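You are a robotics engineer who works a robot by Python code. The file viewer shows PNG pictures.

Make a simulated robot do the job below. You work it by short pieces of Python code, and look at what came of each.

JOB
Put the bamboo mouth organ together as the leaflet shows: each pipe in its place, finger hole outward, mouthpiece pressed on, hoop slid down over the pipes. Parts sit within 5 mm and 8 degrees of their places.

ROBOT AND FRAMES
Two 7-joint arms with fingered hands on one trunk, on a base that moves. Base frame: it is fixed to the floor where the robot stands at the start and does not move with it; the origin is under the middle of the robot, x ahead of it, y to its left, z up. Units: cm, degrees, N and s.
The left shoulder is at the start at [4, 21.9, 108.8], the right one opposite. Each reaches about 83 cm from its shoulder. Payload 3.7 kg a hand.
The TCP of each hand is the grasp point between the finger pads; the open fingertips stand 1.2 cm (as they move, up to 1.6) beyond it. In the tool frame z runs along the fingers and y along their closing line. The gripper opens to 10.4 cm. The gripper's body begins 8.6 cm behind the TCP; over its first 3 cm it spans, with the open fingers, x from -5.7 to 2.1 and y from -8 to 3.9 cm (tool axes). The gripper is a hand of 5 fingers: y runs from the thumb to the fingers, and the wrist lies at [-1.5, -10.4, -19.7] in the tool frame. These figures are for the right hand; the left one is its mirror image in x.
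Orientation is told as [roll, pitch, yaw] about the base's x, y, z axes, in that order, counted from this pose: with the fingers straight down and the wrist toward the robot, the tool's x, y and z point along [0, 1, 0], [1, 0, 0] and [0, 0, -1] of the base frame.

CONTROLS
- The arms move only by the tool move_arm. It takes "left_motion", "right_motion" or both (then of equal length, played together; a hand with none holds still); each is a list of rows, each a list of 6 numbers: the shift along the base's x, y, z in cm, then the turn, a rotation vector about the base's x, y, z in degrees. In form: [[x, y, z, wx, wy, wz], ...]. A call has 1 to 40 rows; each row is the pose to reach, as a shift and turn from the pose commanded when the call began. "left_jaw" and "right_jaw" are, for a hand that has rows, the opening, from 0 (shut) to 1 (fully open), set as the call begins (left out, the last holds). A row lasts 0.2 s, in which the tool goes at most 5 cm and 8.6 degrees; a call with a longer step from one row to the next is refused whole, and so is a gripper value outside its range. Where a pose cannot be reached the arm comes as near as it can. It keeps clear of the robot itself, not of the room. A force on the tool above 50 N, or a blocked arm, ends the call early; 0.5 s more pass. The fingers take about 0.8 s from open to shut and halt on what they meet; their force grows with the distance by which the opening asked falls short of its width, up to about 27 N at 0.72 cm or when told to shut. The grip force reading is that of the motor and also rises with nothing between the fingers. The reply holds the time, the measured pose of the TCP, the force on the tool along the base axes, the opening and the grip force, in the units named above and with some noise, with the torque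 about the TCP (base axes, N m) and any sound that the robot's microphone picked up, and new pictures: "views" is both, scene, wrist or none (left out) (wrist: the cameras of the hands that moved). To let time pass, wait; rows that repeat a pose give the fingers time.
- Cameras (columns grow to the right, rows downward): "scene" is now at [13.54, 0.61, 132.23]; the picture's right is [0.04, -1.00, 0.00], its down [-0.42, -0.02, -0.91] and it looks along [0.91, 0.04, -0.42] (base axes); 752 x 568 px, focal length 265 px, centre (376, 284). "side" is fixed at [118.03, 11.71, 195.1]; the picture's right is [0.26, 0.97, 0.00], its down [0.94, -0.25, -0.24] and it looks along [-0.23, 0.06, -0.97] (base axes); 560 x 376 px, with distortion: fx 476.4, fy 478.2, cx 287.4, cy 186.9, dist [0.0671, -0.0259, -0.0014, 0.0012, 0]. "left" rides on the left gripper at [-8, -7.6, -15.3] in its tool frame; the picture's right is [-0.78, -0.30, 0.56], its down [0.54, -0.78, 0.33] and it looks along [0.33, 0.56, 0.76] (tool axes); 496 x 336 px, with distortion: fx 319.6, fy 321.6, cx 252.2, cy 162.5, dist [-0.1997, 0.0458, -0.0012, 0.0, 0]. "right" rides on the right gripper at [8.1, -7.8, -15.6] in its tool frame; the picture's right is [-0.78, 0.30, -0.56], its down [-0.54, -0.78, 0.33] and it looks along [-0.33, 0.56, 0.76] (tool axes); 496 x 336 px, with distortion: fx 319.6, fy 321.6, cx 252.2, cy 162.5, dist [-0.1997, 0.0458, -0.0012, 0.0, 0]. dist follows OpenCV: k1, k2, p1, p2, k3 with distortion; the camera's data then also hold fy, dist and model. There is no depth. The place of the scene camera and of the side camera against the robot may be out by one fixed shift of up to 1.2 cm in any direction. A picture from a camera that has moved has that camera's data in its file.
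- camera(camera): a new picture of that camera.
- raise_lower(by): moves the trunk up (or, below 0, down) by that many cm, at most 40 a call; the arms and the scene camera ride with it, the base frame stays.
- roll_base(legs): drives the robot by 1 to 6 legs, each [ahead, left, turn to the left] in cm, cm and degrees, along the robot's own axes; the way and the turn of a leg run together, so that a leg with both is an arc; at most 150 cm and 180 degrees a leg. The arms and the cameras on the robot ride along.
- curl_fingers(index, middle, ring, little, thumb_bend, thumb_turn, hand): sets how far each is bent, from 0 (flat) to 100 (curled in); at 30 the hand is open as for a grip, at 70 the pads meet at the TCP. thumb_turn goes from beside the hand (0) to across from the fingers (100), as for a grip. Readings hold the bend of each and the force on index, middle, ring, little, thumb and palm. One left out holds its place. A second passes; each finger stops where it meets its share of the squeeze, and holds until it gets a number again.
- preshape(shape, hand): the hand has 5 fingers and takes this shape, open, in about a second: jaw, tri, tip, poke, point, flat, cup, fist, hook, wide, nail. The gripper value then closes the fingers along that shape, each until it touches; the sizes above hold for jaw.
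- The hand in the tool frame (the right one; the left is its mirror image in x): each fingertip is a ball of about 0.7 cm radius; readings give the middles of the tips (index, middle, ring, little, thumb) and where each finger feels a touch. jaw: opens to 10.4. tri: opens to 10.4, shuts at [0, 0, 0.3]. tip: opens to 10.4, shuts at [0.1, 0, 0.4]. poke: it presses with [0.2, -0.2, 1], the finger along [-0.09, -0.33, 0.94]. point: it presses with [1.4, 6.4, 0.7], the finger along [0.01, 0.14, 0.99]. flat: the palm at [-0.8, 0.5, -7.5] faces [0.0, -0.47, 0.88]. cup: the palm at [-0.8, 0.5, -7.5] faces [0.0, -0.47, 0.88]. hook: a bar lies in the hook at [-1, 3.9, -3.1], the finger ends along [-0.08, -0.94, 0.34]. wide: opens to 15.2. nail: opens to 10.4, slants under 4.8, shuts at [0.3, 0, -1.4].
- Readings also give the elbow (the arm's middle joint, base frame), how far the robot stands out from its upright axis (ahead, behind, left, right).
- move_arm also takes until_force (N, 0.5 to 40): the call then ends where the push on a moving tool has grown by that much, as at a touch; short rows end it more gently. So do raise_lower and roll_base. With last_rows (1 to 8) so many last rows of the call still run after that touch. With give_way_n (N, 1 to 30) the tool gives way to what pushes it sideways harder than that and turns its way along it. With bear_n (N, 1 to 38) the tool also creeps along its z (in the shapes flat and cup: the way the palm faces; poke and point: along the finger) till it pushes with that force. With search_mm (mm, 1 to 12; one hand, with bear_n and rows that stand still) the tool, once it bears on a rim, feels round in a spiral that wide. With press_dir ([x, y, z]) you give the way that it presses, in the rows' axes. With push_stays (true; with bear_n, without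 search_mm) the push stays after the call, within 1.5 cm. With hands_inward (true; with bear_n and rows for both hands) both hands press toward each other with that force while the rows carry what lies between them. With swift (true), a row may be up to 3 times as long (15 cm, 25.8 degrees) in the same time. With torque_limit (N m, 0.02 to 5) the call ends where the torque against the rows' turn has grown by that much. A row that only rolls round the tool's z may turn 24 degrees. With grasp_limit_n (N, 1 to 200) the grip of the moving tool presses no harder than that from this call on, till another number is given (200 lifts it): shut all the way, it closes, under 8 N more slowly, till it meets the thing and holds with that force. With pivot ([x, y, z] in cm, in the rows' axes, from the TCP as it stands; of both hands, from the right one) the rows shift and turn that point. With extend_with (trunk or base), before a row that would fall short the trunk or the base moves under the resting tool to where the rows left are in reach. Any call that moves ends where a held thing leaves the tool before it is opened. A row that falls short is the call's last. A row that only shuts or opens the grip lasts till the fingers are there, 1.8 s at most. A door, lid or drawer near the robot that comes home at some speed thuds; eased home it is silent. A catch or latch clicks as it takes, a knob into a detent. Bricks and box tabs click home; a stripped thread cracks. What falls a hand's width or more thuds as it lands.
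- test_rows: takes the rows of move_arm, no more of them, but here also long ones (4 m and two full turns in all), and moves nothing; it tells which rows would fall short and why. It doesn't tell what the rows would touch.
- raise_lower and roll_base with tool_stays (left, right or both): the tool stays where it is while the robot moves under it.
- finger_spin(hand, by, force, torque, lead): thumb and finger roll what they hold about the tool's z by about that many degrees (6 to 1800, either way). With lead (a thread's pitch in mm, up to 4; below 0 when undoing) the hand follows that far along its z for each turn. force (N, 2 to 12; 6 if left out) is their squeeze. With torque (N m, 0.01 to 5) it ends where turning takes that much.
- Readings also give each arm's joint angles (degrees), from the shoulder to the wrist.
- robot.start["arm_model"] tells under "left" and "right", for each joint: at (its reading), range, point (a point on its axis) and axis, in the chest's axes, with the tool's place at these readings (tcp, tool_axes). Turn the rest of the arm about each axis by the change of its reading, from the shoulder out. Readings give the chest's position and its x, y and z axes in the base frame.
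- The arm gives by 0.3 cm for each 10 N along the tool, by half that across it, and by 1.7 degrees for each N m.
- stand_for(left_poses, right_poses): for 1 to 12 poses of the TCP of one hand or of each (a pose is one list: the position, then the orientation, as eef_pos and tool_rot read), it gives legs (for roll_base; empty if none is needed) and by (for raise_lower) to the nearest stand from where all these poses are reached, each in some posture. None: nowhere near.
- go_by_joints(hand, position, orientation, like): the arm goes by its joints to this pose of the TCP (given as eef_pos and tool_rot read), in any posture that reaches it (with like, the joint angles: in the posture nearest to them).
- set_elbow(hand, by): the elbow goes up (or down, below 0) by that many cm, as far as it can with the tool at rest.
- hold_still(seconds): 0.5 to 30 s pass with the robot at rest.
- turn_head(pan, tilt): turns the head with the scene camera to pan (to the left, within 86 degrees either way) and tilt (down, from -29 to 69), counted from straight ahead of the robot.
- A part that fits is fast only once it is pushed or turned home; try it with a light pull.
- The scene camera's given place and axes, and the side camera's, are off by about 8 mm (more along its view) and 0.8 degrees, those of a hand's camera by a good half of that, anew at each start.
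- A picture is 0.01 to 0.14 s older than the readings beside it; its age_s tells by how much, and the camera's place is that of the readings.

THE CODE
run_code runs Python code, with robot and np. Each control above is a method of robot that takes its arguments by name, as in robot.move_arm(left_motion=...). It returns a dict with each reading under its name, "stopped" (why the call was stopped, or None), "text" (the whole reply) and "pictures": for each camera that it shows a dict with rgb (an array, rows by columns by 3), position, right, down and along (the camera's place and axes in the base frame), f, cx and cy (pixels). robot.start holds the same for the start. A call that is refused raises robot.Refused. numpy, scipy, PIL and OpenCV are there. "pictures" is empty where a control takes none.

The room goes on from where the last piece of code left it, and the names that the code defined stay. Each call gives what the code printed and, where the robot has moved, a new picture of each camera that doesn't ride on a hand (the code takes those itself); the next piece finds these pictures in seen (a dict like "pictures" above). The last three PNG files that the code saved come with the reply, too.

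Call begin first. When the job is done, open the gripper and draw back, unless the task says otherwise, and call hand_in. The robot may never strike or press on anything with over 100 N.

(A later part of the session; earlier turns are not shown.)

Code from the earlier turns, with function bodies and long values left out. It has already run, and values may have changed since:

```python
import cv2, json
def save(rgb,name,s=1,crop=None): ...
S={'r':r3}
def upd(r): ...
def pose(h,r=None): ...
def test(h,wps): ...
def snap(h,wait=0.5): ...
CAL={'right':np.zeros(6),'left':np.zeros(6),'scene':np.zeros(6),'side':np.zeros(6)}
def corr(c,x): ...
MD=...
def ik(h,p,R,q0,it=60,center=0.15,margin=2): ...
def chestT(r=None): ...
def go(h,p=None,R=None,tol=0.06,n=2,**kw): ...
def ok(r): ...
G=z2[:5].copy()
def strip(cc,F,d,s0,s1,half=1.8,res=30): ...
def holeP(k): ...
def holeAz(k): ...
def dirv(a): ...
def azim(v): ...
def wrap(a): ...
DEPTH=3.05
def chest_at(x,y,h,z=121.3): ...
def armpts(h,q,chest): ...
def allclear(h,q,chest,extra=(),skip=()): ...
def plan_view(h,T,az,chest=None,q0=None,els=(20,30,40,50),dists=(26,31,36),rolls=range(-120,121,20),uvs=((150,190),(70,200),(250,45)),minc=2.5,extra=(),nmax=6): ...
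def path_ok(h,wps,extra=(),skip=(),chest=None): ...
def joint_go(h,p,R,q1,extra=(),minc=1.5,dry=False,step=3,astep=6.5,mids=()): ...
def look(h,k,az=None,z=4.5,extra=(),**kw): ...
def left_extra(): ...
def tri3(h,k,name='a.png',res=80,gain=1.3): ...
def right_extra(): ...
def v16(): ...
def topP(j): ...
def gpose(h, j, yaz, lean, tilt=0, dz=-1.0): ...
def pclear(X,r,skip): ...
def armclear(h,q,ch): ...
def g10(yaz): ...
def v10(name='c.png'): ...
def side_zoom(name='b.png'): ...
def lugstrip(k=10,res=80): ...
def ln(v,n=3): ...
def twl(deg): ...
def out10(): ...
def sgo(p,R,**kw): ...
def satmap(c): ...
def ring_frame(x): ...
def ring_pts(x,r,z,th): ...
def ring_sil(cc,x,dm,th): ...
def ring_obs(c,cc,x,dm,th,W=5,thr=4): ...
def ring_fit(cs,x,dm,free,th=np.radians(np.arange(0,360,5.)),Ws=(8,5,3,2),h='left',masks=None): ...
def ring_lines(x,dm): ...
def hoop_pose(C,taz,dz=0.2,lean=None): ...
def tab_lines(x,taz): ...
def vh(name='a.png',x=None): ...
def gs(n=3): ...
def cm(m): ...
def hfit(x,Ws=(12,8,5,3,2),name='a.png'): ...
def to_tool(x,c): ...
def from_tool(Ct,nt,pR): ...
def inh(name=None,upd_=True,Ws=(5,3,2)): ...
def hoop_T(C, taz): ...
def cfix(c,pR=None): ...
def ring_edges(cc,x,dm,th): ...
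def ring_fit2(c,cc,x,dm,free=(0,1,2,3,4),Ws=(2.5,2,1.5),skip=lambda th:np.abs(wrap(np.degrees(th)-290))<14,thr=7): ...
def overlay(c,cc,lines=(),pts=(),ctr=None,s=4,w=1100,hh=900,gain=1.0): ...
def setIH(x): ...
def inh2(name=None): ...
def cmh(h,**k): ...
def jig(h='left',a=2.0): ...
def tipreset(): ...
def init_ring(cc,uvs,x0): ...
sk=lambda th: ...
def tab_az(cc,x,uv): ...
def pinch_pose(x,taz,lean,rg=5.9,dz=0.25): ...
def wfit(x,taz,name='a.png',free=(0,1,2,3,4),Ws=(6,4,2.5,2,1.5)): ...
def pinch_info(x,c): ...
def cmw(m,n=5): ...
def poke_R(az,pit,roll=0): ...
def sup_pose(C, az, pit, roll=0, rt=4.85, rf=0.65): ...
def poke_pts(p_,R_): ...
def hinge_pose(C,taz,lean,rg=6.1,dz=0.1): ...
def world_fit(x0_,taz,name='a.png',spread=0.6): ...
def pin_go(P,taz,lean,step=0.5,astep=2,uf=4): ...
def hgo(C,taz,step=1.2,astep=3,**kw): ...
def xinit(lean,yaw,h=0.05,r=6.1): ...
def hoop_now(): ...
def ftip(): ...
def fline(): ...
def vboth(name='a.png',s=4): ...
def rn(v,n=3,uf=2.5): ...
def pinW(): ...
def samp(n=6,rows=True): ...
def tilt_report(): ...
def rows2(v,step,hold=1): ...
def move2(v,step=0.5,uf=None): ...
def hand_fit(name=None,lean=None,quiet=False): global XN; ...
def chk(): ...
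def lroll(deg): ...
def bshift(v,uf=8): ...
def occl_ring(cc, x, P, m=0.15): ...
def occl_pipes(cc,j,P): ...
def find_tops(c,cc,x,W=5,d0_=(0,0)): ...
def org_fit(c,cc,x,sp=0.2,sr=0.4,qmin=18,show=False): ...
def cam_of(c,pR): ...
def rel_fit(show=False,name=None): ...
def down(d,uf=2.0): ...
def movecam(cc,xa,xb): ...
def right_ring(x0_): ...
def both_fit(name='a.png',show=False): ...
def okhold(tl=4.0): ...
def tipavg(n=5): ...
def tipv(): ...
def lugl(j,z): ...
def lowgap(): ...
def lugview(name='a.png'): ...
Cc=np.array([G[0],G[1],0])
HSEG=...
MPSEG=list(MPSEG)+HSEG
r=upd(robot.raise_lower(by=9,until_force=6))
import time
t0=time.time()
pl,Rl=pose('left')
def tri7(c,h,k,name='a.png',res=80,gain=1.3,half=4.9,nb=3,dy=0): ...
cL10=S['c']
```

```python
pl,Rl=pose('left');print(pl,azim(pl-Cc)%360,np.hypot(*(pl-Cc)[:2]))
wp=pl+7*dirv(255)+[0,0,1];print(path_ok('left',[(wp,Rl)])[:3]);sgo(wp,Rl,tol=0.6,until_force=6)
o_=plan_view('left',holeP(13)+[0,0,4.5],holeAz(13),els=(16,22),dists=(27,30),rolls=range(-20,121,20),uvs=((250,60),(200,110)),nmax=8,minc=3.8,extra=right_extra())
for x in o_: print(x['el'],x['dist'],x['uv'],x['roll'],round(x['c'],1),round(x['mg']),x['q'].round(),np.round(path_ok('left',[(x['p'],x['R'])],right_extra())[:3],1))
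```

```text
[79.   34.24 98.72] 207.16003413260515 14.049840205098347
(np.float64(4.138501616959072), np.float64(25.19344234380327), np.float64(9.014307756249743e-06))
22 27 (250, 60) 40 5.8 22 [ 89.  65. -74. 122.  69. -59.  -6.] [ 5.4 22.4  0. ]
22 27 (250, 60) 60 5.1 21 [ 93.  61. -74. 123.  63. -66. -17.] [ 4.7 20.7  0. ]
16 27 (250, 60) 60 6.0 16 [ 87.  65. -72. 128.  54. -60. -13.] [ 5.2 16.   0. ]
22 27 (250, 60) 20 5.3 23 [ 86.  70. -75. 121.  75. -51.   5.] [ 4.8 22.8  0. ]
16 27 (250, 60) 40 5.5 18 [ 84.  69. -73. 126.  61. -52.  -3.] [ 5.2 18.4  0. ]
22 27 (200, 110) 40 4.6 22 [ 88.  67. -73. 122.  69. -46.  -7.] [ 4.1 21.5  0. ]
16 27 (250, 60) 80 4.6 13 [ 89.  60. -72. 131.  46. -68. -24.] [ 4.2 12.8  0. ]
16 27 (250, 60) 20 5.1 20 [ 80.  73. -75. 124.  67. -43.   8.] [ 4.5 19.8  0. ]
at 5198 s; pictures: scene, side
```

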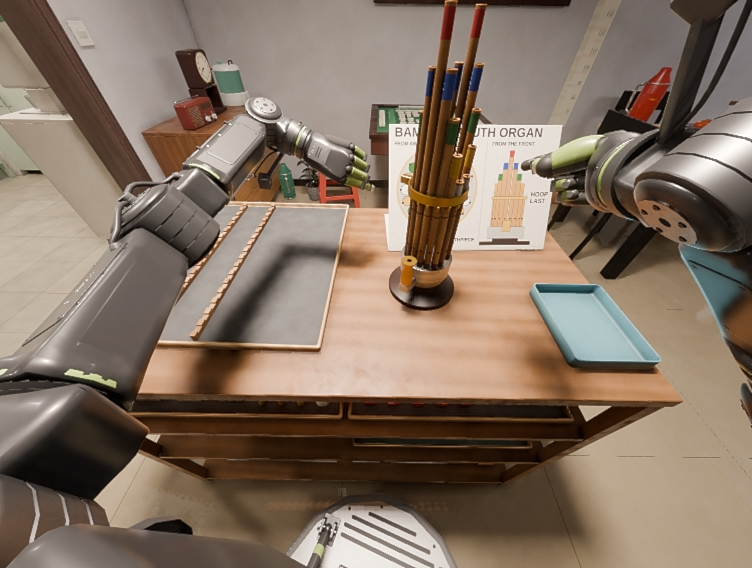

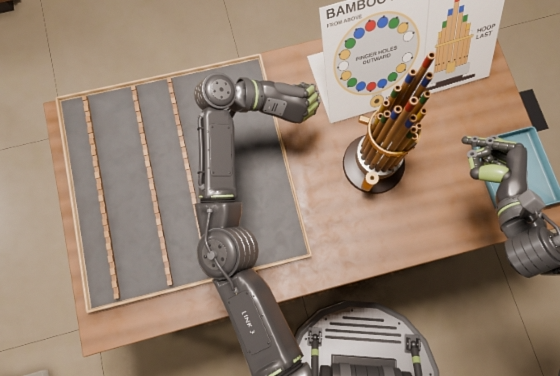

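```python
x=look('left',12,az=287,els=(16,22),dists=(26,28),rolls=range(20,81,20),uvs=((250,60),),minc=3.8,extra=right_extra())
c=snap('left');cL12=c;raw=tri7(c,'left',12,dy=-9);save(c['rgb'],'b.png',2.5)
```

```text
path clearance 4.5 margin 36
look left 12 287 16 26 (250, 60) 40 [85.1, 61.8, -74.0, 95.8, 109.3, -47.1, -66.4]
{9: (-62.4, 661, 703), 10: (-40.5, 593, 625), 11: (-17.7, 495, 511), 12: (5.5, 383, 378), 13: (28.6, 275, 252), 14: (51.0, 191, 153)}
at 5201 s; pictures: scene, side, a.png, b.png
```

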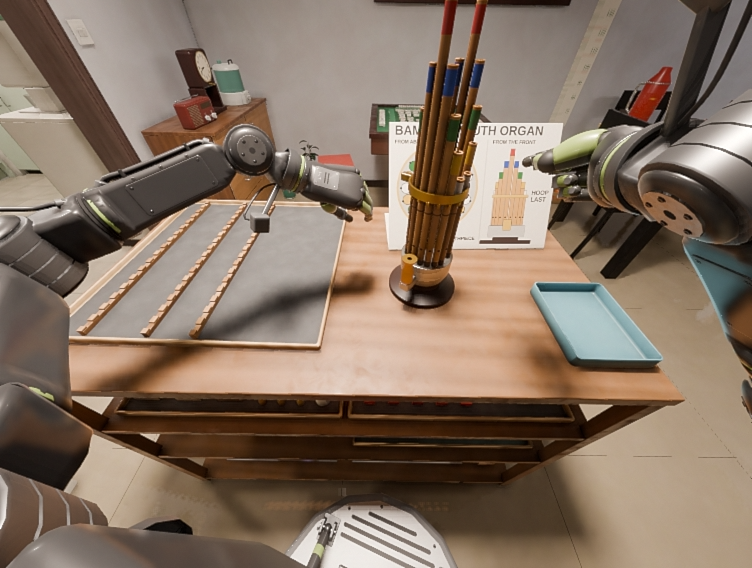

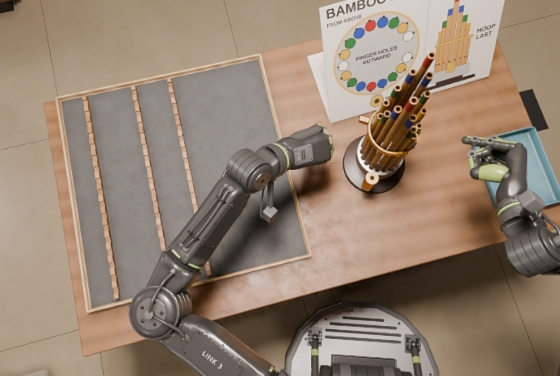

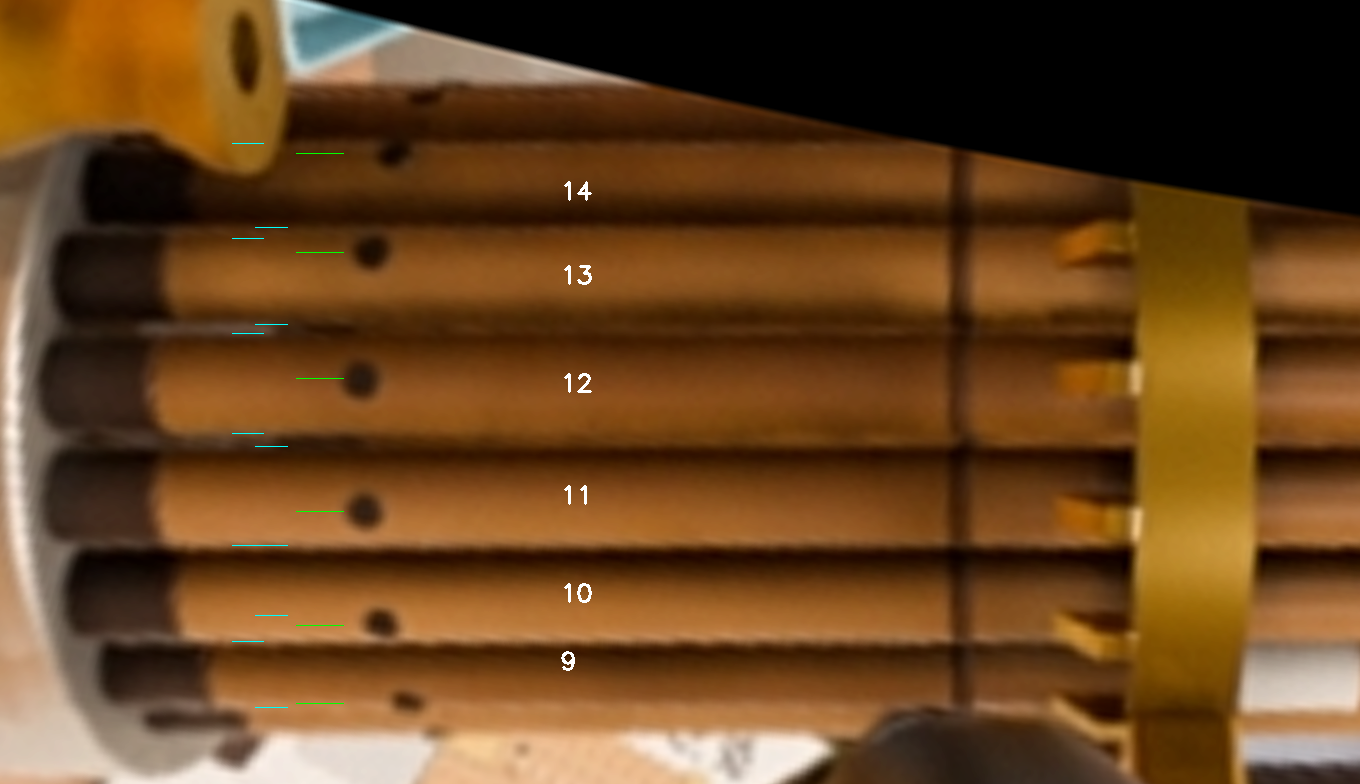

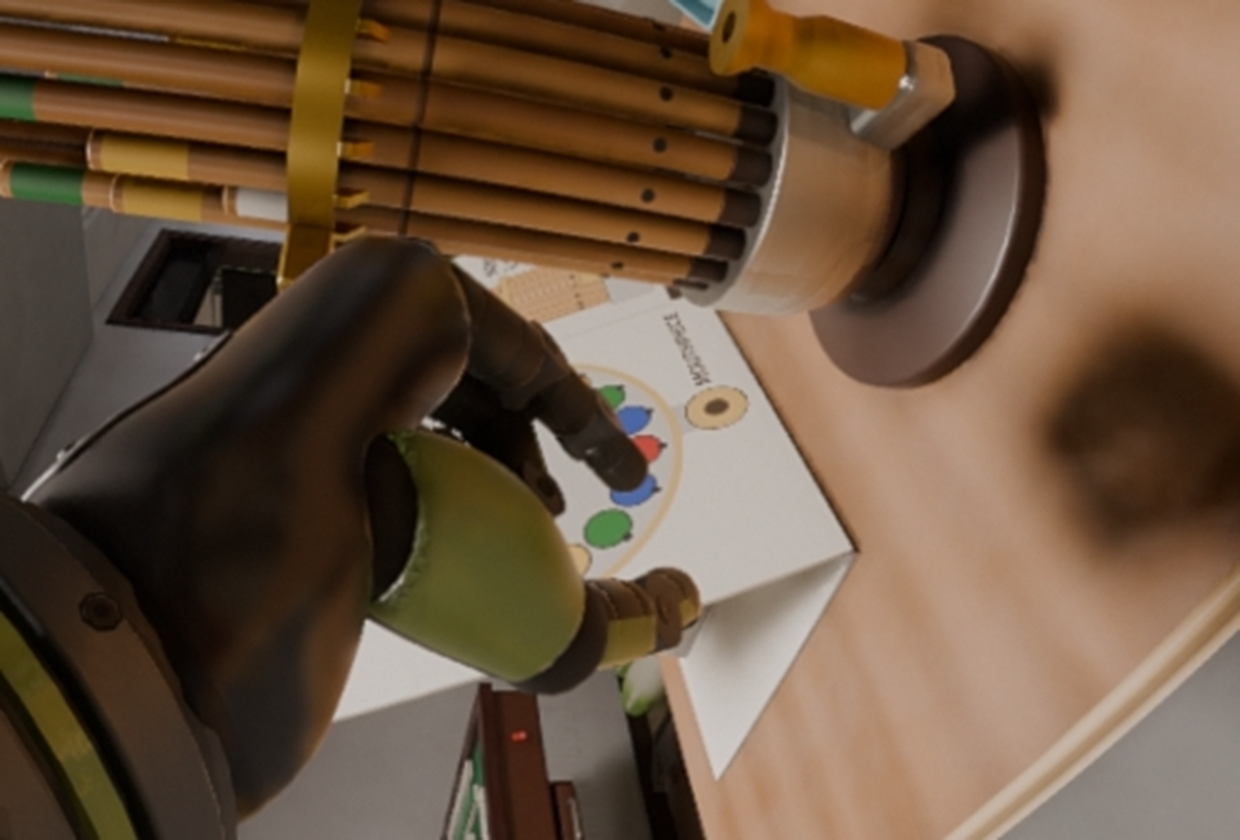

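```python
pl,Rl=pose('left');wp=pl+9*dirv(285)+[0,0,5];print(path_ok('left',[(wp,Rl)])[:3]);sgo(wp,Rl,tol=0.6,until_force=6)
def rviews(T,az,els=(14,22),dists=(25,28),uvs=((250,60),(350,150)),minc=3.8,n=8):
    o_=plan_view('right',T,az,els=els,dists=dists,rolls=range(-160,161,20),uvs=uvs,nmax=n,minc=minc,extra=left_extra())
    for x in o_: print(x['el'],x['dist'],x['uv'],x['roll'],round(x['c'],1),round(x['mg']),x['q'].round(),np.round(path_ok('right',[(x['p'],x['R'])],left_extra())[:3],1))
    return o_
print(S['r']['right_joint angles'])
o16=rviews(holeP(16)+[0,0,4.5],holeAz(16))
print();o1=rviews(holeP(1)+[0,0,4.5],holeAz(1)-8)
```

```text
(np.float64(6.3684282973561395), np.float64(45.254697824929806), np.float64(1.2489008095138558e-06))
[75.6, 22.8, -44.5, 119.9, 26.8, -100.8, 123.6]
22 25 (250, 60) 80 3.9 14 [ 32.  28. -46. 130.  23. -54. 108.] [ 3.6 11.4  0. ]
14 25 (250, 60) -20 4.1 22 [ 77.  45. -73. 122.  44. -58.  30.] [ 4.1 18.5  0. ]
22 25 (250, 60) 60 4.1 15 [ 43.  37. -52. 129.  33. -51.  94.] [ 3.7 12.8  0. ]
14 25 (250, 60) 0 3.9 21 [ 68.  47. -69. 123.  42. -51.  45.] [ 3.8 17.9  0. ]
22 25 (250, 60) 100 4.2 13 [ 22.  14. -41. 131.  14. -58. 119.] [ 3.7 10.8  0. ]
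14 25 (250, 60) -60 5.3 22 [ 93.  37. -83. 122.  40. -71.   7.] [ 4.9 17.1  0. ]
14 25 (250, 60) 120 4.2 16 [  9.   2. -38. 128.   2. -43. 126.] [ 3.5 11.   0. ]
14 25 (250, 60) -40 4.5 22 [ 85.  41. -77. 122.  43. -65.  18.] [ 4.5 17.8  0. ]

22 25 (250, 60) 160 4.6 42 [ 39.  19. -16. 102.  95. -69. 118.] [ 4.4 16.8  0. ]
14 25 (250, 60) 160 4.4 41 [ 33.  18. -14. 100. 100. -65. 109.] [ 4.1 17.4  0. ]
22 25 (250, 60) 140 4.7 45 [ 39.  23. -19.  96. 104. -70.  89.] [ 4.4 18.6  0. ]
22 25 (250, 60) 80 3.9 30 [ 56.  24. -36.  64. 116. -85.  11.] [ 3.9 22.9  0. ]
22 28 (250, 60) 160 6.8 42 [ 39.  22. -13. 102.  98. -71. 118.] [ 6.4 16.8  0. ]
22 25 (250, 60) 60 4.0 25 [ 65.  21. -42.  51. 116. -90. -12.] [ 4.  23.1  0. ]
14 28 (250, 60) 160 5.4 43 [ 33.  20. -10. 101. 103. -68. 110.] [ 5.2 17.4  0. ]
14 28 (350, 150) 160 4.2 40 [ 33.  17. -16. 101.  89. -42. 111.] [ 3.8 19.2  0. ]
at 5206 s; pictures: scene, side
```

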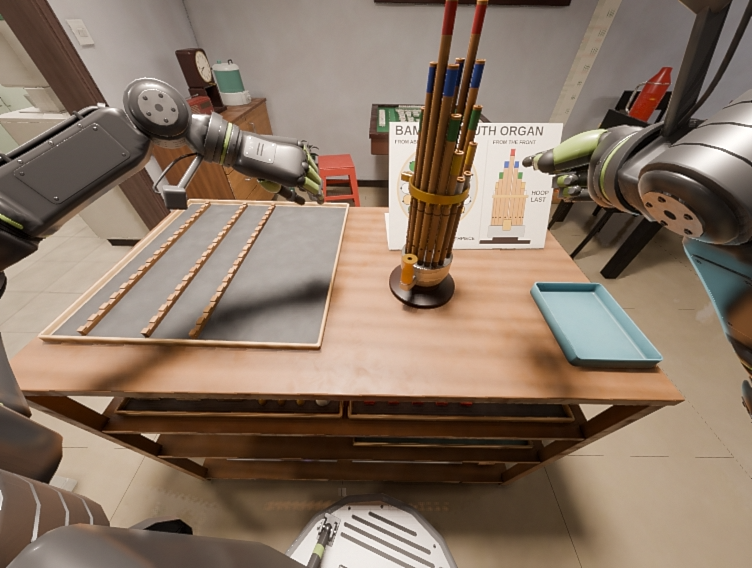

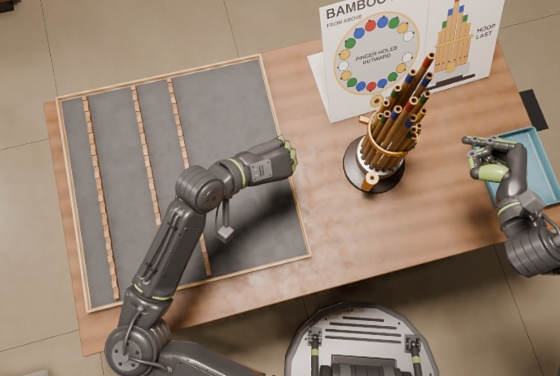

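```python
def gview(h,x):
    t=test(h,[(x['p'],x['R'])])['text'];assert t.startswith('every'),t
    r=go(h,x['p'],x['R'],tol=0.6,n=1,step=2,astep=5,until_force=8);print(r['stopped'],r[h+'_joint angles'],r[h+'_elbow'],{k:round(float(v),1) for k,v in allclear(h,np.array(r[h+'_joint angles']),chestT()).items()});assert not r['stopped']
gview('right',o16[7])
c=snap('right');cR16=c;raw=tri7(c,'right',16);save(c['rgb'],'b.png',2.5)
```

```text
None [84.8, 41.9, -76.5, 122.6, 42.6, -64.9, 17.4] [134.01, 78.28, 104.72] {'pipes': 7.3, 'chest': 4.8, 'leaflet': 26.3, 'table': 10.0}
{13: (-67.7, 652, 696), 14: (-46.0, 594, 629), 15: (-23.3, 502, 522), 16: (0.0, 392, 392), 17: (23.3, 282, 262), 1: (67.7, 132, 88)}
at 5213 s; pictures: scene, side, a.png, b.png
```

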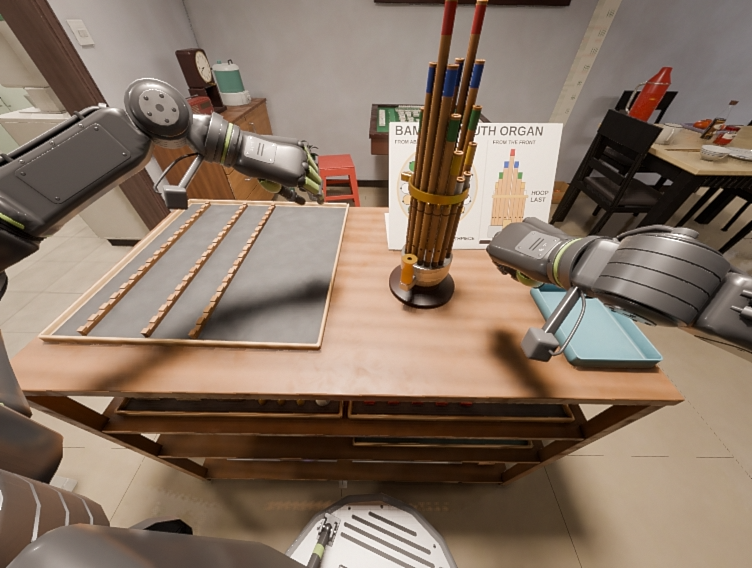

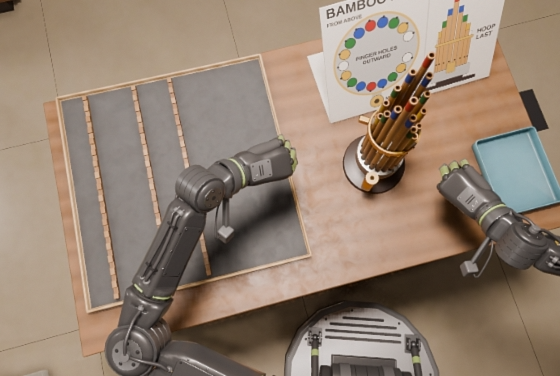

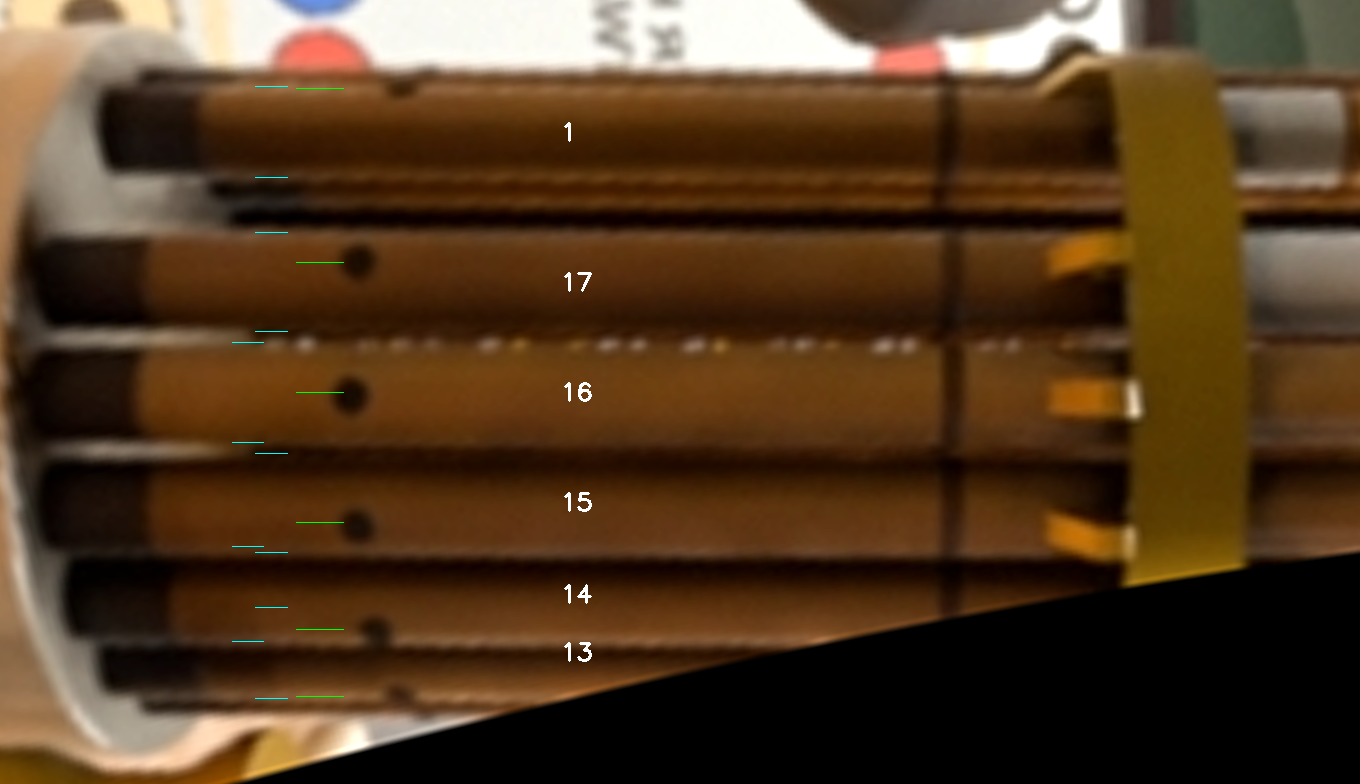

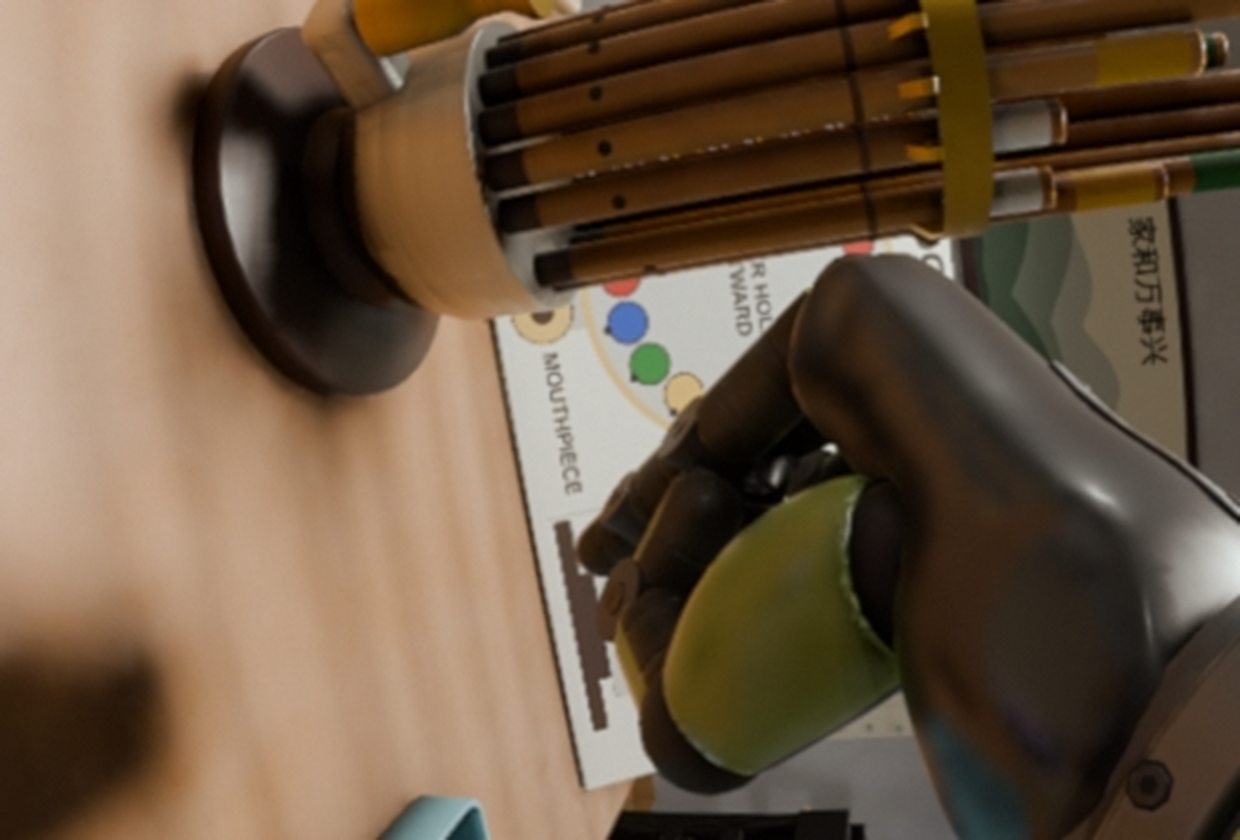

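```python
res=[]
t0=time.time()
for st_ in [(148.5,55,180),(148.5,62,190),(148.5,70,200),(148.5,72,180),(148.5,80,205),(148.5,85,190)]:
    for cz in (110,):
        ch=chest_at(*st_,cz)
        row=[]
        for k,az in ((2,92),(4,135),(5,152),(6,175)):
            o_=plan_view('right',holeP(k)+[0,0,4.5],az,chest=ch,els=(20,32),dists=(26,),rolls=range(-160,161,40),uvs=((250,60),(400,190)),nmax=30,minc=3.2)
            row.append((az,len(o_),None if not o_ else (o_[0]['el'],o_[0]['roll'],o_[0]['uv'],round(float(o_[0]['c']),1),round(o_[0]['mg']))))
        print(st_,cz,row)
print(time.time()-t0)
```

```text
(148.5, 55, 180) 110 [(92, 13, (20, -160, (400, 190), 4.2, 34)), (135, 0, None), (152, 0, None), (175, 0, None)]
(148.5, 62, 190) 110 [(92, 17, (20, 120, (250, 60), 4.2, 42)), (135, 0, None), (152, 0, None), (175, 0, None)]
(148.5, 70, 200) 110 [(92, 20, (20, 80, (250, 60), 3.8, 44)), (135, 1, (32, -160, (400, 190), 3.2, 22)), (152, 0, None), (175, 0, None)]
(148.5, 72, 180) 110 [(92, 10, (20, 120, (250, 60), 5.3, 23)), (135, 0, None), (152, 0, None), (175, 0, None)]
(148.5, 80, 205) 110 [(92, 17, (20, 80, (250, 60), 3.8, 42)), (135, 0, None), (152, 0, None), (175, 0, None)]
(148.5, 85, 190) 110 [(92, 5, (20, 120, (250, 60), 5.3, 16)), (135, 0, None), (152, 0, None), (175, 0, None)]
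5.939457416534424
at 5213 s; pictures: none, as the robot has not moved
```

```python
t0=time.time()
def scan(h,stands,czs,targets,els=(28,38,48),dists=(24,29),minc=3.0,uvs=((250,60),(400,190),(130,120))):
    for st_ in stands:
        for cz in czs:
            ch=chest_at(*st_,cz);row=[]
            for k,az in targets:
                o_=plan_view(h,holeP(k)+[0,0,4.5],az,chest=ch,els=els,dists=dists,rolls=range(-180,180,30),uvs=uvs,nmax=50,minc=minc,q0=[75,63,-65,110,62,-78,48] if h=='left' else [100,60,-65,80,100,-70,15])
                row.append((az,len(o_),None if not o_ else (o_[0]['el'],o_[0]['dist'],o_[0]['roll'],o_[0]['uv'],round(float(o_[0]['c']),1),round(o_[0]['mg']))))
            print(h,st_,cz,row)
scan('right',[(147.5,55,195),(147.5,62,210),(147.5,70,205),(147.5,70,220)],(112,121),((4,125),(5,145),(6,165)))
print(time.time()-t0)
scan('left',[(147.5,29,160),(147.5,21,146)],(112,121),((8,215),(7,195)))
print(time.time()-t0)
```

```text
right (147.5, 55, 195) 112 [(125, 28, (28, 24, 150, (130, 120), 4.3, 15)), (145, 1, (48, 29, -120, (400, 190), 3.6, 20)), (165, 0, None)]
right (147.5, 55, 195) 121 [(125, 30, (28, 24, -180, (130, 120), 4.8, 18)), (145, 1, (48, 29, -120, (400, 190), 3.6, 27)), (165, 0, None)]
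right (147.5, 62, 210) 112 [(125, 41, (28, 24, 150, (130, 120), 4.3, 27)), (145, 4, (38, 29, -150, (400, 190), 4.4, 42)), (165, 0, None)]
right (147.5, 62, 210) 121 [(125, 42, (28, 24, 150, (130, 120), 4.3, 30)), (145, 6, (48, 24, -180, (130, 120), 4.9, 13)), (165, 0, None)]
right (147.5, 70, 205) 112 [(125, 32, (28, 24, 150, (130, 120), 4.3, 26)), (145, 0, None), (165, 0, None)]
right (147.5, 70, 205) 121 [(125, 32, (28, 24, 150, (130, 120), 4.3, 28)), (145, 0, None), (165, 0, None)]
right (147.5, 70, 220) 112 [(125, 44, (28, 24, 150, (130, 120), 4.3, 34)), (145, 6, (48, 24, 150, (130, 120), 5.0, 9)), (165, 0, None)]
right (147.5, 70, 220) 121 [(125, 44, (28, 24, 150, (130, 120), 4.3, 38)), (145, 9, (38, 24, -180, (130, 120), 5.2, 10)), (165, 0, None)]
27.86664390563965
left (147.5, 29, 160) 112 [(215, 3, (28, 29, 150, (400, 190), 4.9, 17)), (195, 0, None)]
left (147.5, 29, 160) 121 [(215, 3, (48, 24, -180, (130, 120), 4.8, 7)), (195, 0, None)]
left (147.5, 21, 146) 112 [(215, 8, (48, 24, -150, (130, 120), 4.6, 7)), (195, 1, (48, 29, 120, (400, 190), 3.6, 24))]
left (147.5, 21, 146) 121 [(215, 11, (38, 24, -180, (130, 120), 4.9, 8)), (195, 1, (48, 29, 120, (400, 190), 3.6, 29))]
35.71737051010132
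at 5213 s; pictures: none, as the robot has not moved
```

```python
pr,Rr_=pose('right');wp=pr+5*dirv(40)+[0,0,8];print(path_ok('right',[(wp,Rr_)])[:3]);t=test('right',[(wp,Rr_)])['text'];assert t.startswith('every'),t
ok(go('right',wp,Rr_,tol=0.8,n=0,until_force=8))
r=upd(robot.raise_lower(by=7,until_force=8));print(r['stopped'],r['chest position'],r['left_joint angles'])
def lviews(T,az,els=(28,38,48),dists=(25,29),uvs=((250,60),(400,190),(130,120)),minc=3.0,n=8):
    o_=plan_view('left',T,az,els=els,dists=dists,rolls=range(-180,180,15),uvs=uvs,nmax=n,minc=minc,extra=right_extra())
    for x in o_: print(x['el'],x['dist'],x['uv'],x['roll'],round(x['c'],1),round(x['mg']),x['q'].round(),x['p'].round(1),np.round(path_ok('left',[(x['p'],x['R'])],right_extra())[:3],1))
    return o_
o8=lviews(holeP(7)+[0,0,4.5],210)
print(pose('left')[0])
```

```text
(np.float64(6.5439765333425015), np.float64(19.18161440906883), np.float64(9.628038515789558e-08))
None [148.24, 29.66, 113.27] [87.9, 73.6, -68.1, 97.7, 118.9, -57.9, -72.7]
[ 89.32  17.63 108.6 ]
at 5223 s; pictures: scene, side
```

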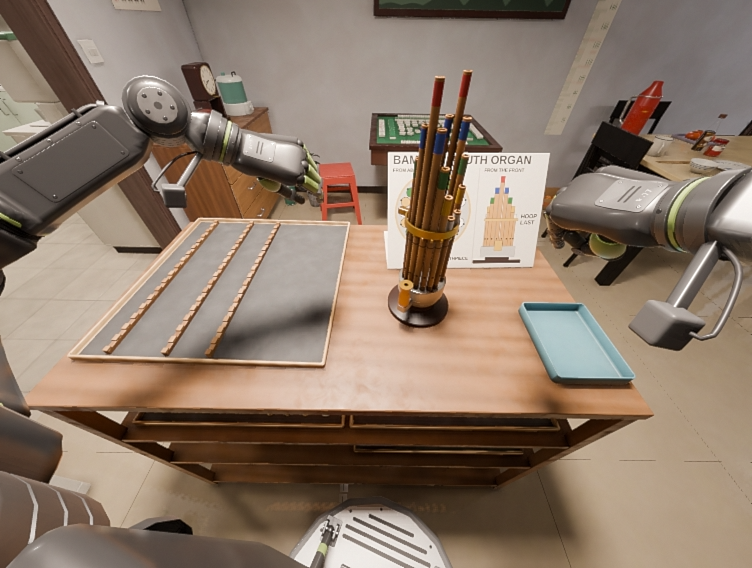

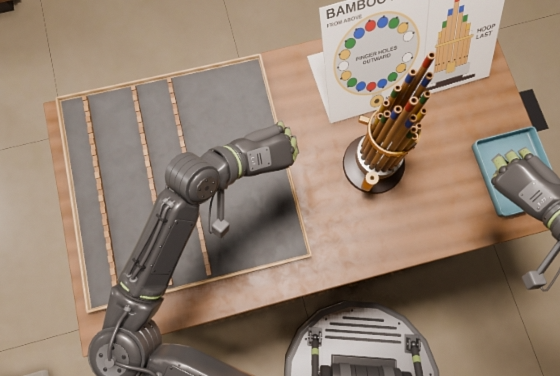

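```python
for az in (215,222,230):
    for q0 in (None,[75,63,-65,110,62,-78,48]):
        o_=plan_view('left',holeP(7)+[0,0,4.5],az,els=(20,28,38,48),dists=(25,29),rolls=range(-180,180,15),uvs=((250,60),(400,190),(130,120)),nmax=4,minc=3.0,extra=right_extra(),q0=q0)
        print(az,q0)
        for x in o_: print('  ',x['el'],x['dist'],x['uv'],x['roll'],round(x['c'],1),round(x['mg']),x['q'].round(),x['p'].round(1))
print(MD['left']['rng'] if 'rng' in MD['left'] else MD['left'].keys())
```

```text
215 None
215 [75, 63, -65, 110, 62, -78, 48]
   38 29 (400, 190) 150 4.0 17 [ 84.  13. -43.  19.  99. -79.  98.] [ 77.4  42.8 105.5]
   38 29 (400, 190) 135 4.0 17 [ 86.  12. -47.  19.  91. -79. 113.] [ 75.9  42.5 103.8]
   48 29 (400, 190) 105 3.0 22 [ 90.   7. -52.  24.  67. -84. 145.] [ 74.7  40.8 101.9]
222 None
   28 29 (400, 190) 165 4.6 8 [  94.   18. -139.   22.   33.   73. -107.] [ 77.5  40.3 106.1]
   38 29 (400, 190) 165 3.4 10 [ 103.   22. -137.   39.   22.   61. -111.] [ 78.8  41.5 107.1]
222 [75, 63, -65, 110, 62, -78, 48]
   28 29 (400, 190) 150 4.9 25 [ 78.  18. -40.  27. 103. -76. 107.] [ 76.   40.5 104.3]
   28 29 (400, 190) 135 4.7 22 [ 81.  16. -45.  24.  96. -77. 121.] [ 74.8  40.3 102.3]
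   28 29 (400, 190) 165 4.6 20 [ 77.  17. -34.  22. 108. -79.  90.] [ 77.5  40.3 106.1]
   38 29 (400, 190) 165 3.4 37 [ 75.  21. -40.  39. 105. -74.  96.] [ 78.8  41.5 107.1]
230 None
   38 25 (130, 120) -165 3.9 10 [  84.   30.  -75.   35.  122. -105.   64.] [90.1 29.2 99.2]
   38 25 (130, 120) -150 3.4 7 [  85.   21.  -72.   14.  115. -108.   39.] [88.7 28.6 97.4]
   48 25 (130, 120) -165 4.4 15 [  89.   33.  -80.   46.  118. -100.   71.] [ 90.5  29.7 100.3]
   48 25 (130, 120) -150 4.0 14 [  88.   29.  -79.   35.  115. -101.   50.] [88.9 28.9 98.8]
230 [75, 63, -65, 110, 62, -78, 48]
   38 25 (130, 120) -165 3.9 8 [  82.   29.  -67.   35.  114. -107.   66.] [90.1 29.2 99.2]
   38 25 (130, 120) -180 4.2 8 [  83.   32.  -68.   43.  118. -107.   86.] [ 91.1  30.2 101. ]
   20 29 (400, 190) 165 5.0 38 [ 65.  23. -31.  40. 112. -69. 101.] [ 76.6  37.9 105. ]
   20 29 (400, 190) 150 4.9 40 [ 69.  25. -38.  42. 106. -68. 119.] [ 75.3  38.1 103.1]
[[ -66.  170.]
 [ -23.  147.]
 [-147.  147.]
 [   2.  144.]
 [-164.  164.]
 [-115.  115.]
 [-172.  172.]]
at 5223 s; pictures: none, as the robot has not moved
```

```python
o_=plan_view('left',holeP(7)+[0,0,4.5],222,els=(28,),dists=(29,),rolls=(150,),uvs=((400,190),),nmax=4,minc=3.0,q0=[75,63,-65,110,62,-78,48]);V7=o_[0]
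pre=V7['p']+[6,-20,8];o,A=chestT();q1,e,mg=ik('left',A.T@(pre-o),A.T@V7['R'],V7['q']);print(pre,q1.round(),e,mg,allclear('left',q1,chestT()))
print(joint_go('left',pre,V7['R'],q1,right_extra(),minc=5,dry=True))
```

```text
[ 81.98  20.54 112.26] [ 70.  50. -35.  60. 116. -88. 120.] 3.4380391737677423e-06 27.251623751647912 {'pipes': np.float64(13.77760625499975), 'chest': np.float64(19.613724192390222), 'leaflet': np.float64(20.049979610710626), 'table': np.float64(13.045637371090848)}
joint path clearance 13.0 left hand would fall short: row 17, 18, 19, 20 (row 17: joint 7 at its end (1 is at the shoulder); short by 0.2 cm and 7
False
at 5223 s; pictures: scene, side
```

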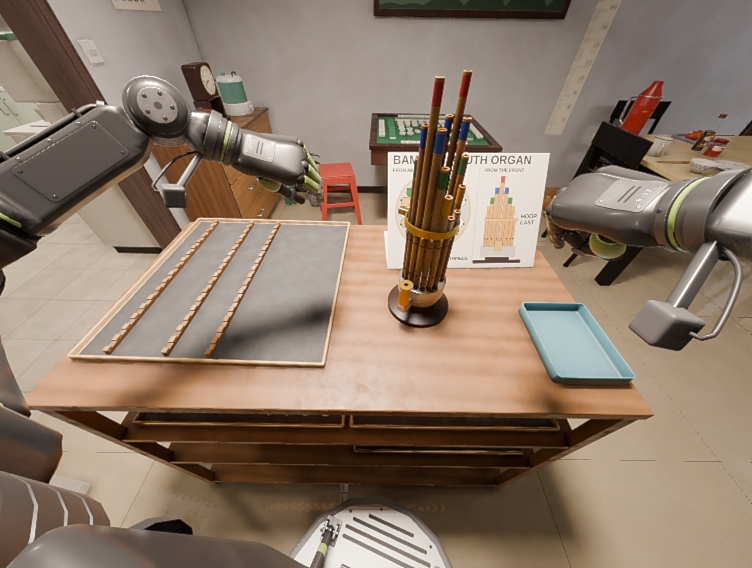

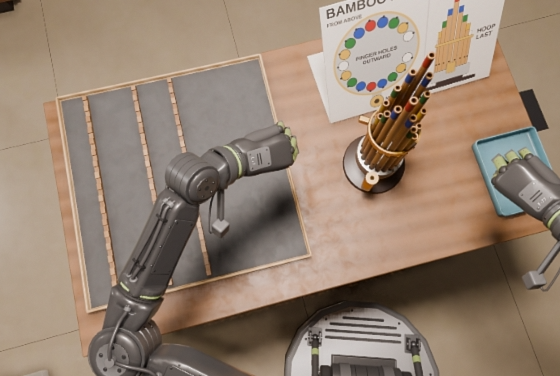

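```python
q0=np.array(S['r']['left_joint angles']);qm=(q0+q1)/2;pm,Rm=armpts('left',qm,chestT())[2:]
assert joint_go('left',pm,Rm,qm,right_extra(),minc=6)
print(S['r']['left_joint angles'])
assert joint_go('left',pre,V7['R'],q1,right_extra(),minc=6)
print(S['r']['left_joint angles'],S['r']['left_elbow'])
for wps in ([(V7['p'],V7['R'])],[(V7['p']+[0,-12,2],V7['R']),(V7['p'],V7['R'])]):
    print(np.round(path_ok('left',wps,right_extra())[:3],1),test('left',wps)['text'][:200])
```

```text
joint path clearance 13.7 every row is in reach
[96.1, 66.1, -77.5, 79.8, 128.8, -65.4, 19.1]
joint path clearance 13.0 every row is in reach
[90.9, 58.8, -80.7, 61.2, 144.4, -74.5, 109.1] [112.48, -8.88, 114.31]
[ 4.2 20.5  0. ] every row is in reach
left fingertips at the last pose, as now bent (base frame): [[75.8, 41.3, 102.6], [77.0, 35.9, 103.9], [78.6, 35.1, 104.1], [79.8, 34.5, 104.1], [75.8, 40.5, 106.4]]
[ 4.9 20.3  0. ] every row is in reach
left fingertips at the last pose, as now bent (base frame): [[75.8, 41.3, 102.6], [77.0, 35.9, 103.9], [78.6, 35.1, 104.1], [79.8, 34.5, 104.1], [75.8, 40.5, 106.4]]
at 5233 s; pictures: scene, side
```

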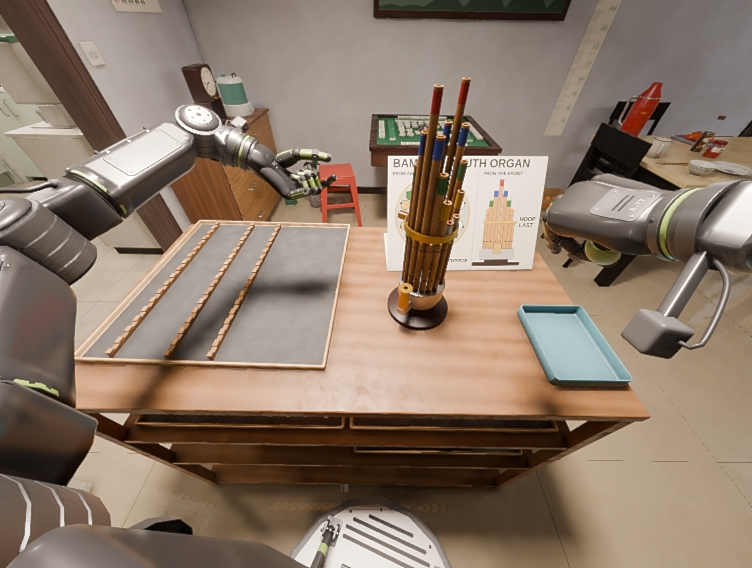

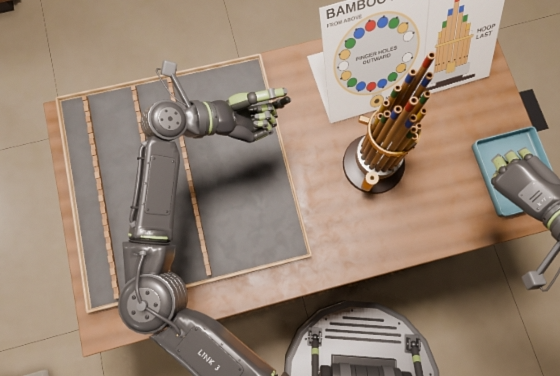

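```python
via7=V7['p']+[0,-12,2]
r=go('left',V7['p'],V7['R'],via=[(via7,V7['R'])],tol=0.6,n=1,step=1.5,until_force=5);print(r['stopped'],r['left_joint angles'],{k:round(float(v),1) for k,v in allclear('left',np.array(r['left_joint angles']),chestT()).items()})
c=snap('left');cL7=c;raw=tri7(c,'left',8);save(c['rgb'],'b.png',2.5)
```

```text
None [83.6, 23.7, -74.9, 29.8, 136.7, -67.8, 103.5] {'pipes': 4.7, 'chest': 6.8, 'leaflet': 5.7, 'table': 14.9}
{6: (-52.1, 582, 620), 7: (-29.8, 499, 524), 8: (-6.7, 392, 398), 9: (16.5, 279, 265), 10: (39.3, 180, 149), 11: (61.2, 110, 68)}
at 5244 s; pictures: scene, side, a.png, b.png
```

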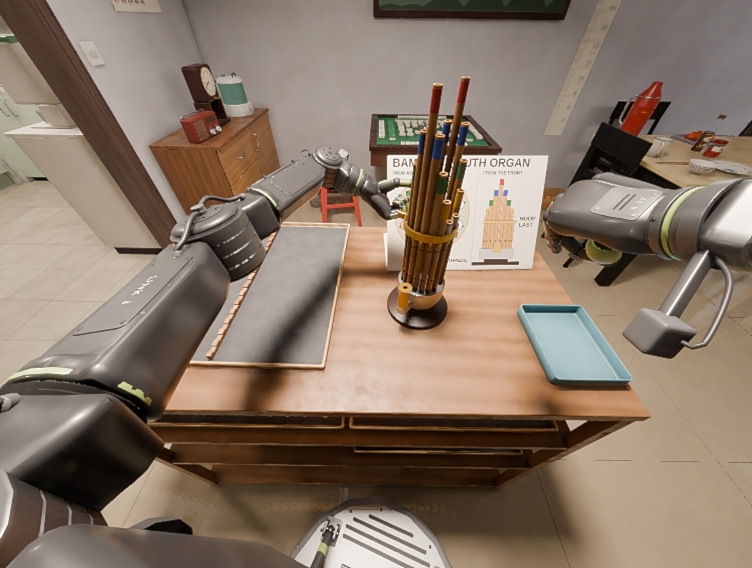

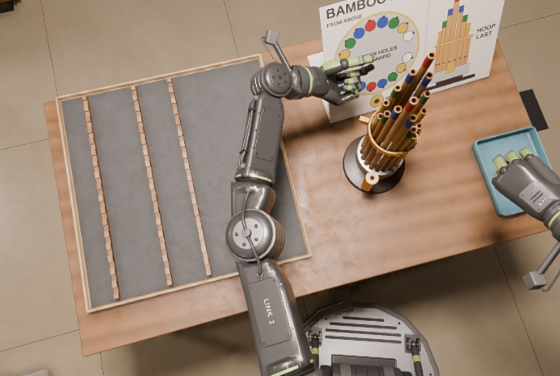

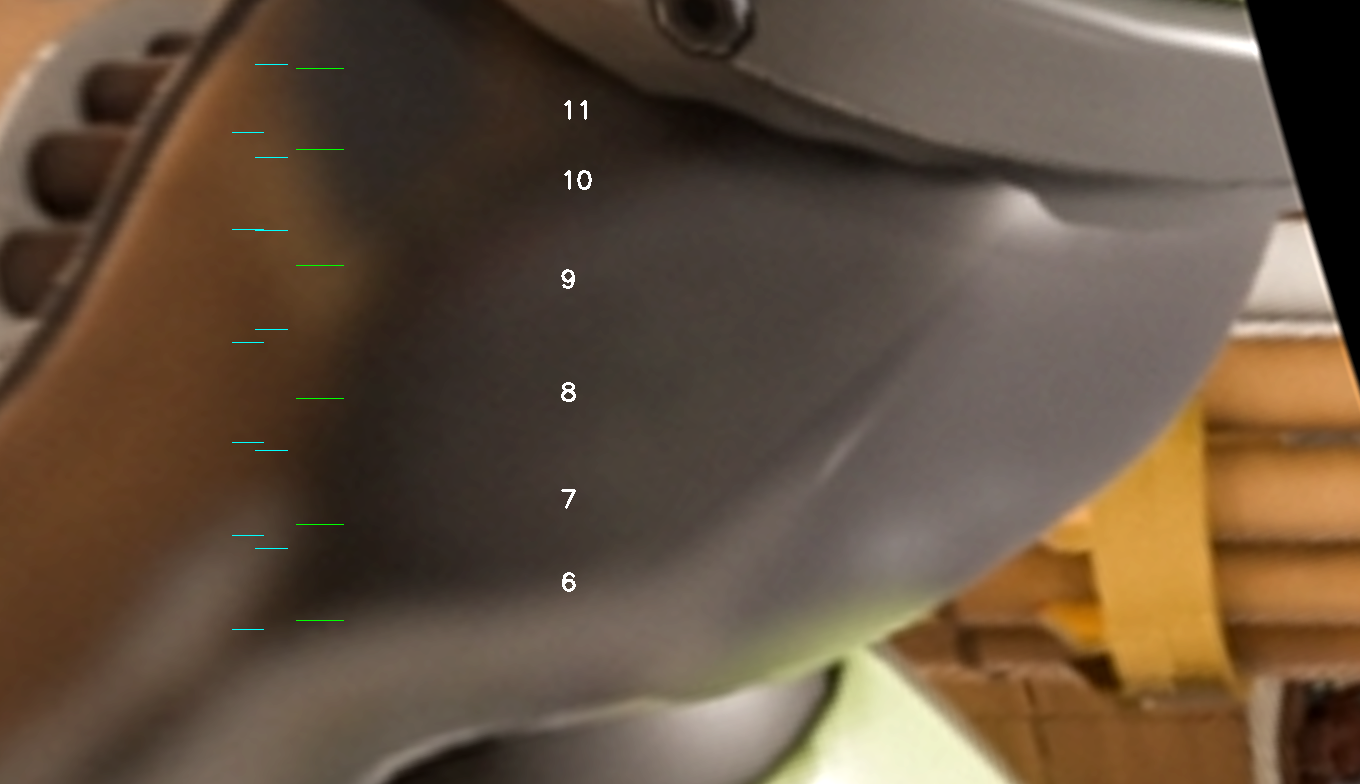

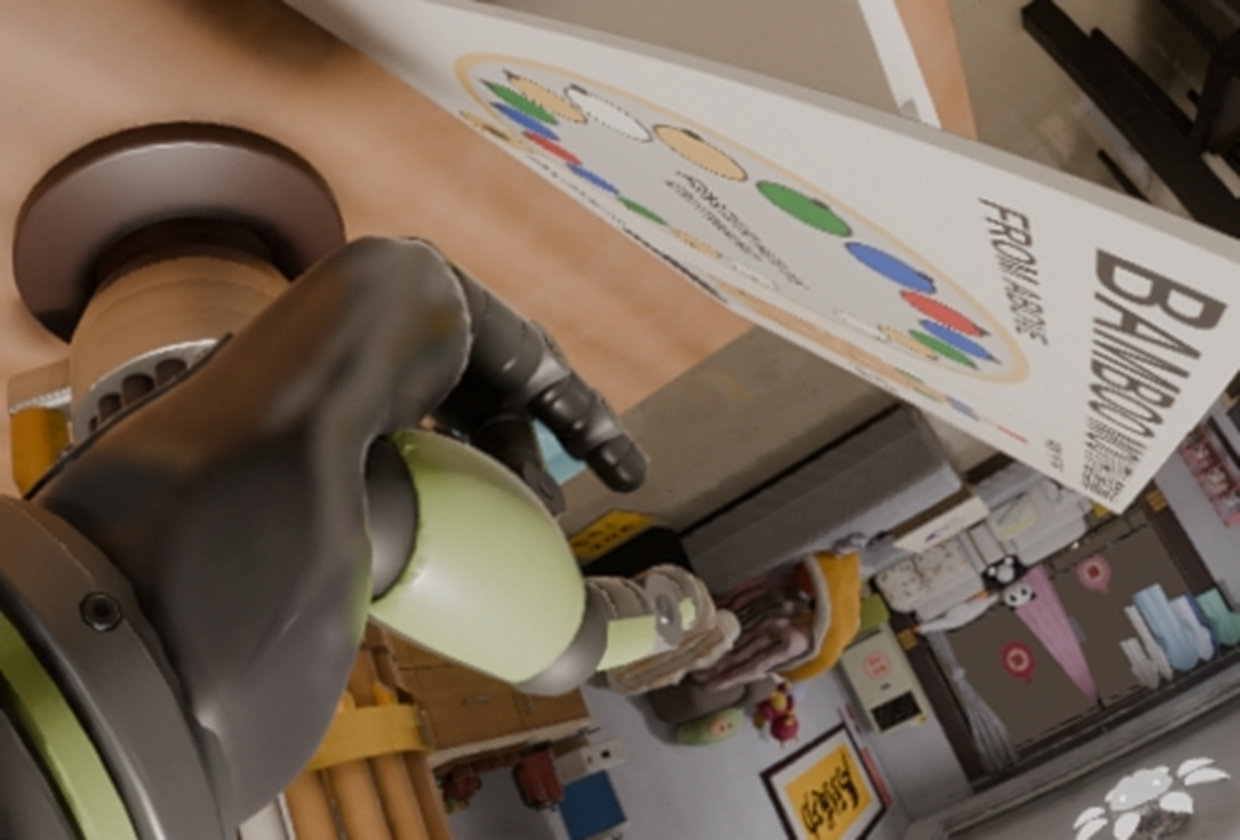

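```python
allv=[]
for az in (215,222,230):
    o_=plan_view('left',holeP(7)+[0,0,4.5],az,els=(20,28,36,44),dists=(26,30,34),rolls=range(105,196,15),uvs=((445,85),(400,50),(340,45)),nmax=4,minc=3.5,extra=right_extra())
    for x in o_: x['az']=az;allv.append(x);print(az,x['el'],x['dist'],x['uv'],x['roll'],round(x['c'],1),round(x['mg']),x['q'].round(),x['p'].round(1),np.round(path_ok('left',[(x['p'],x['R'])],right_extra())[:3],1))
```

```text
215 44 30 (445, 85) 120 3.9 26 [ 90.  15. -63.  28. 112. -71. 129.] [ 75.7  45.3 109.9] [ 3.4 25.5  0. ]
222 20 26 (445, 85) 120 4.0 18 [ 80.  15. -48.  20. 116. -72. 132.] [ 74.2  43.  104.7] [ 3.9 17.7  0. ]
222 28 26 (445, 85) 105 4.1 20 [ 86.  14. -65.  22. 113. -68. 147.] [ 73.4  43.6 103. ] [ 3.8 20.   0. ]
222 28 30 (445, 85) 135 4.8 15 [ 83.  16. -42.  17. 116. -77. 115.] [ 74.7  41.  110. ] [ 4.5 15.3  0. ]
222 36 30 (445, 85) 120 4.9 29 [ 86.  19. -61.  31. 114. -67. 135.] [ 73.8  42.6 108.9] [ 4.2 28.5  0. ]
230 20 26 (400, 50) 105 3.8 14 [ 82.  20. -61.  29. 121. -69. 158.] [ 73.7  41.1 103.7] [ 3.4 16.2  0. ]
230 28 26 (445, 85) 105 4.0 10 [ 86.  25. -78.  42. 118. -55. 162.] [ 73.   41.6 103. ] [ 3.5 11.3  0. ]
230 20 30 (445, 85) 135 5.2 35 [ 72.  25. -40.  37. 120. -66. 126.] [ 73.4  37.8 108.7] [ 4.6 21.6  0. ]
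230 20 30 (445, 85) 120 4.4 28 [ 79.  23. -52.  30. 118. -65. 139.] [ 71.5  38.2 106.1] [ 4.4 26.6  0. ]
at 5244 s; pictures: none, as the robot has not moved
```

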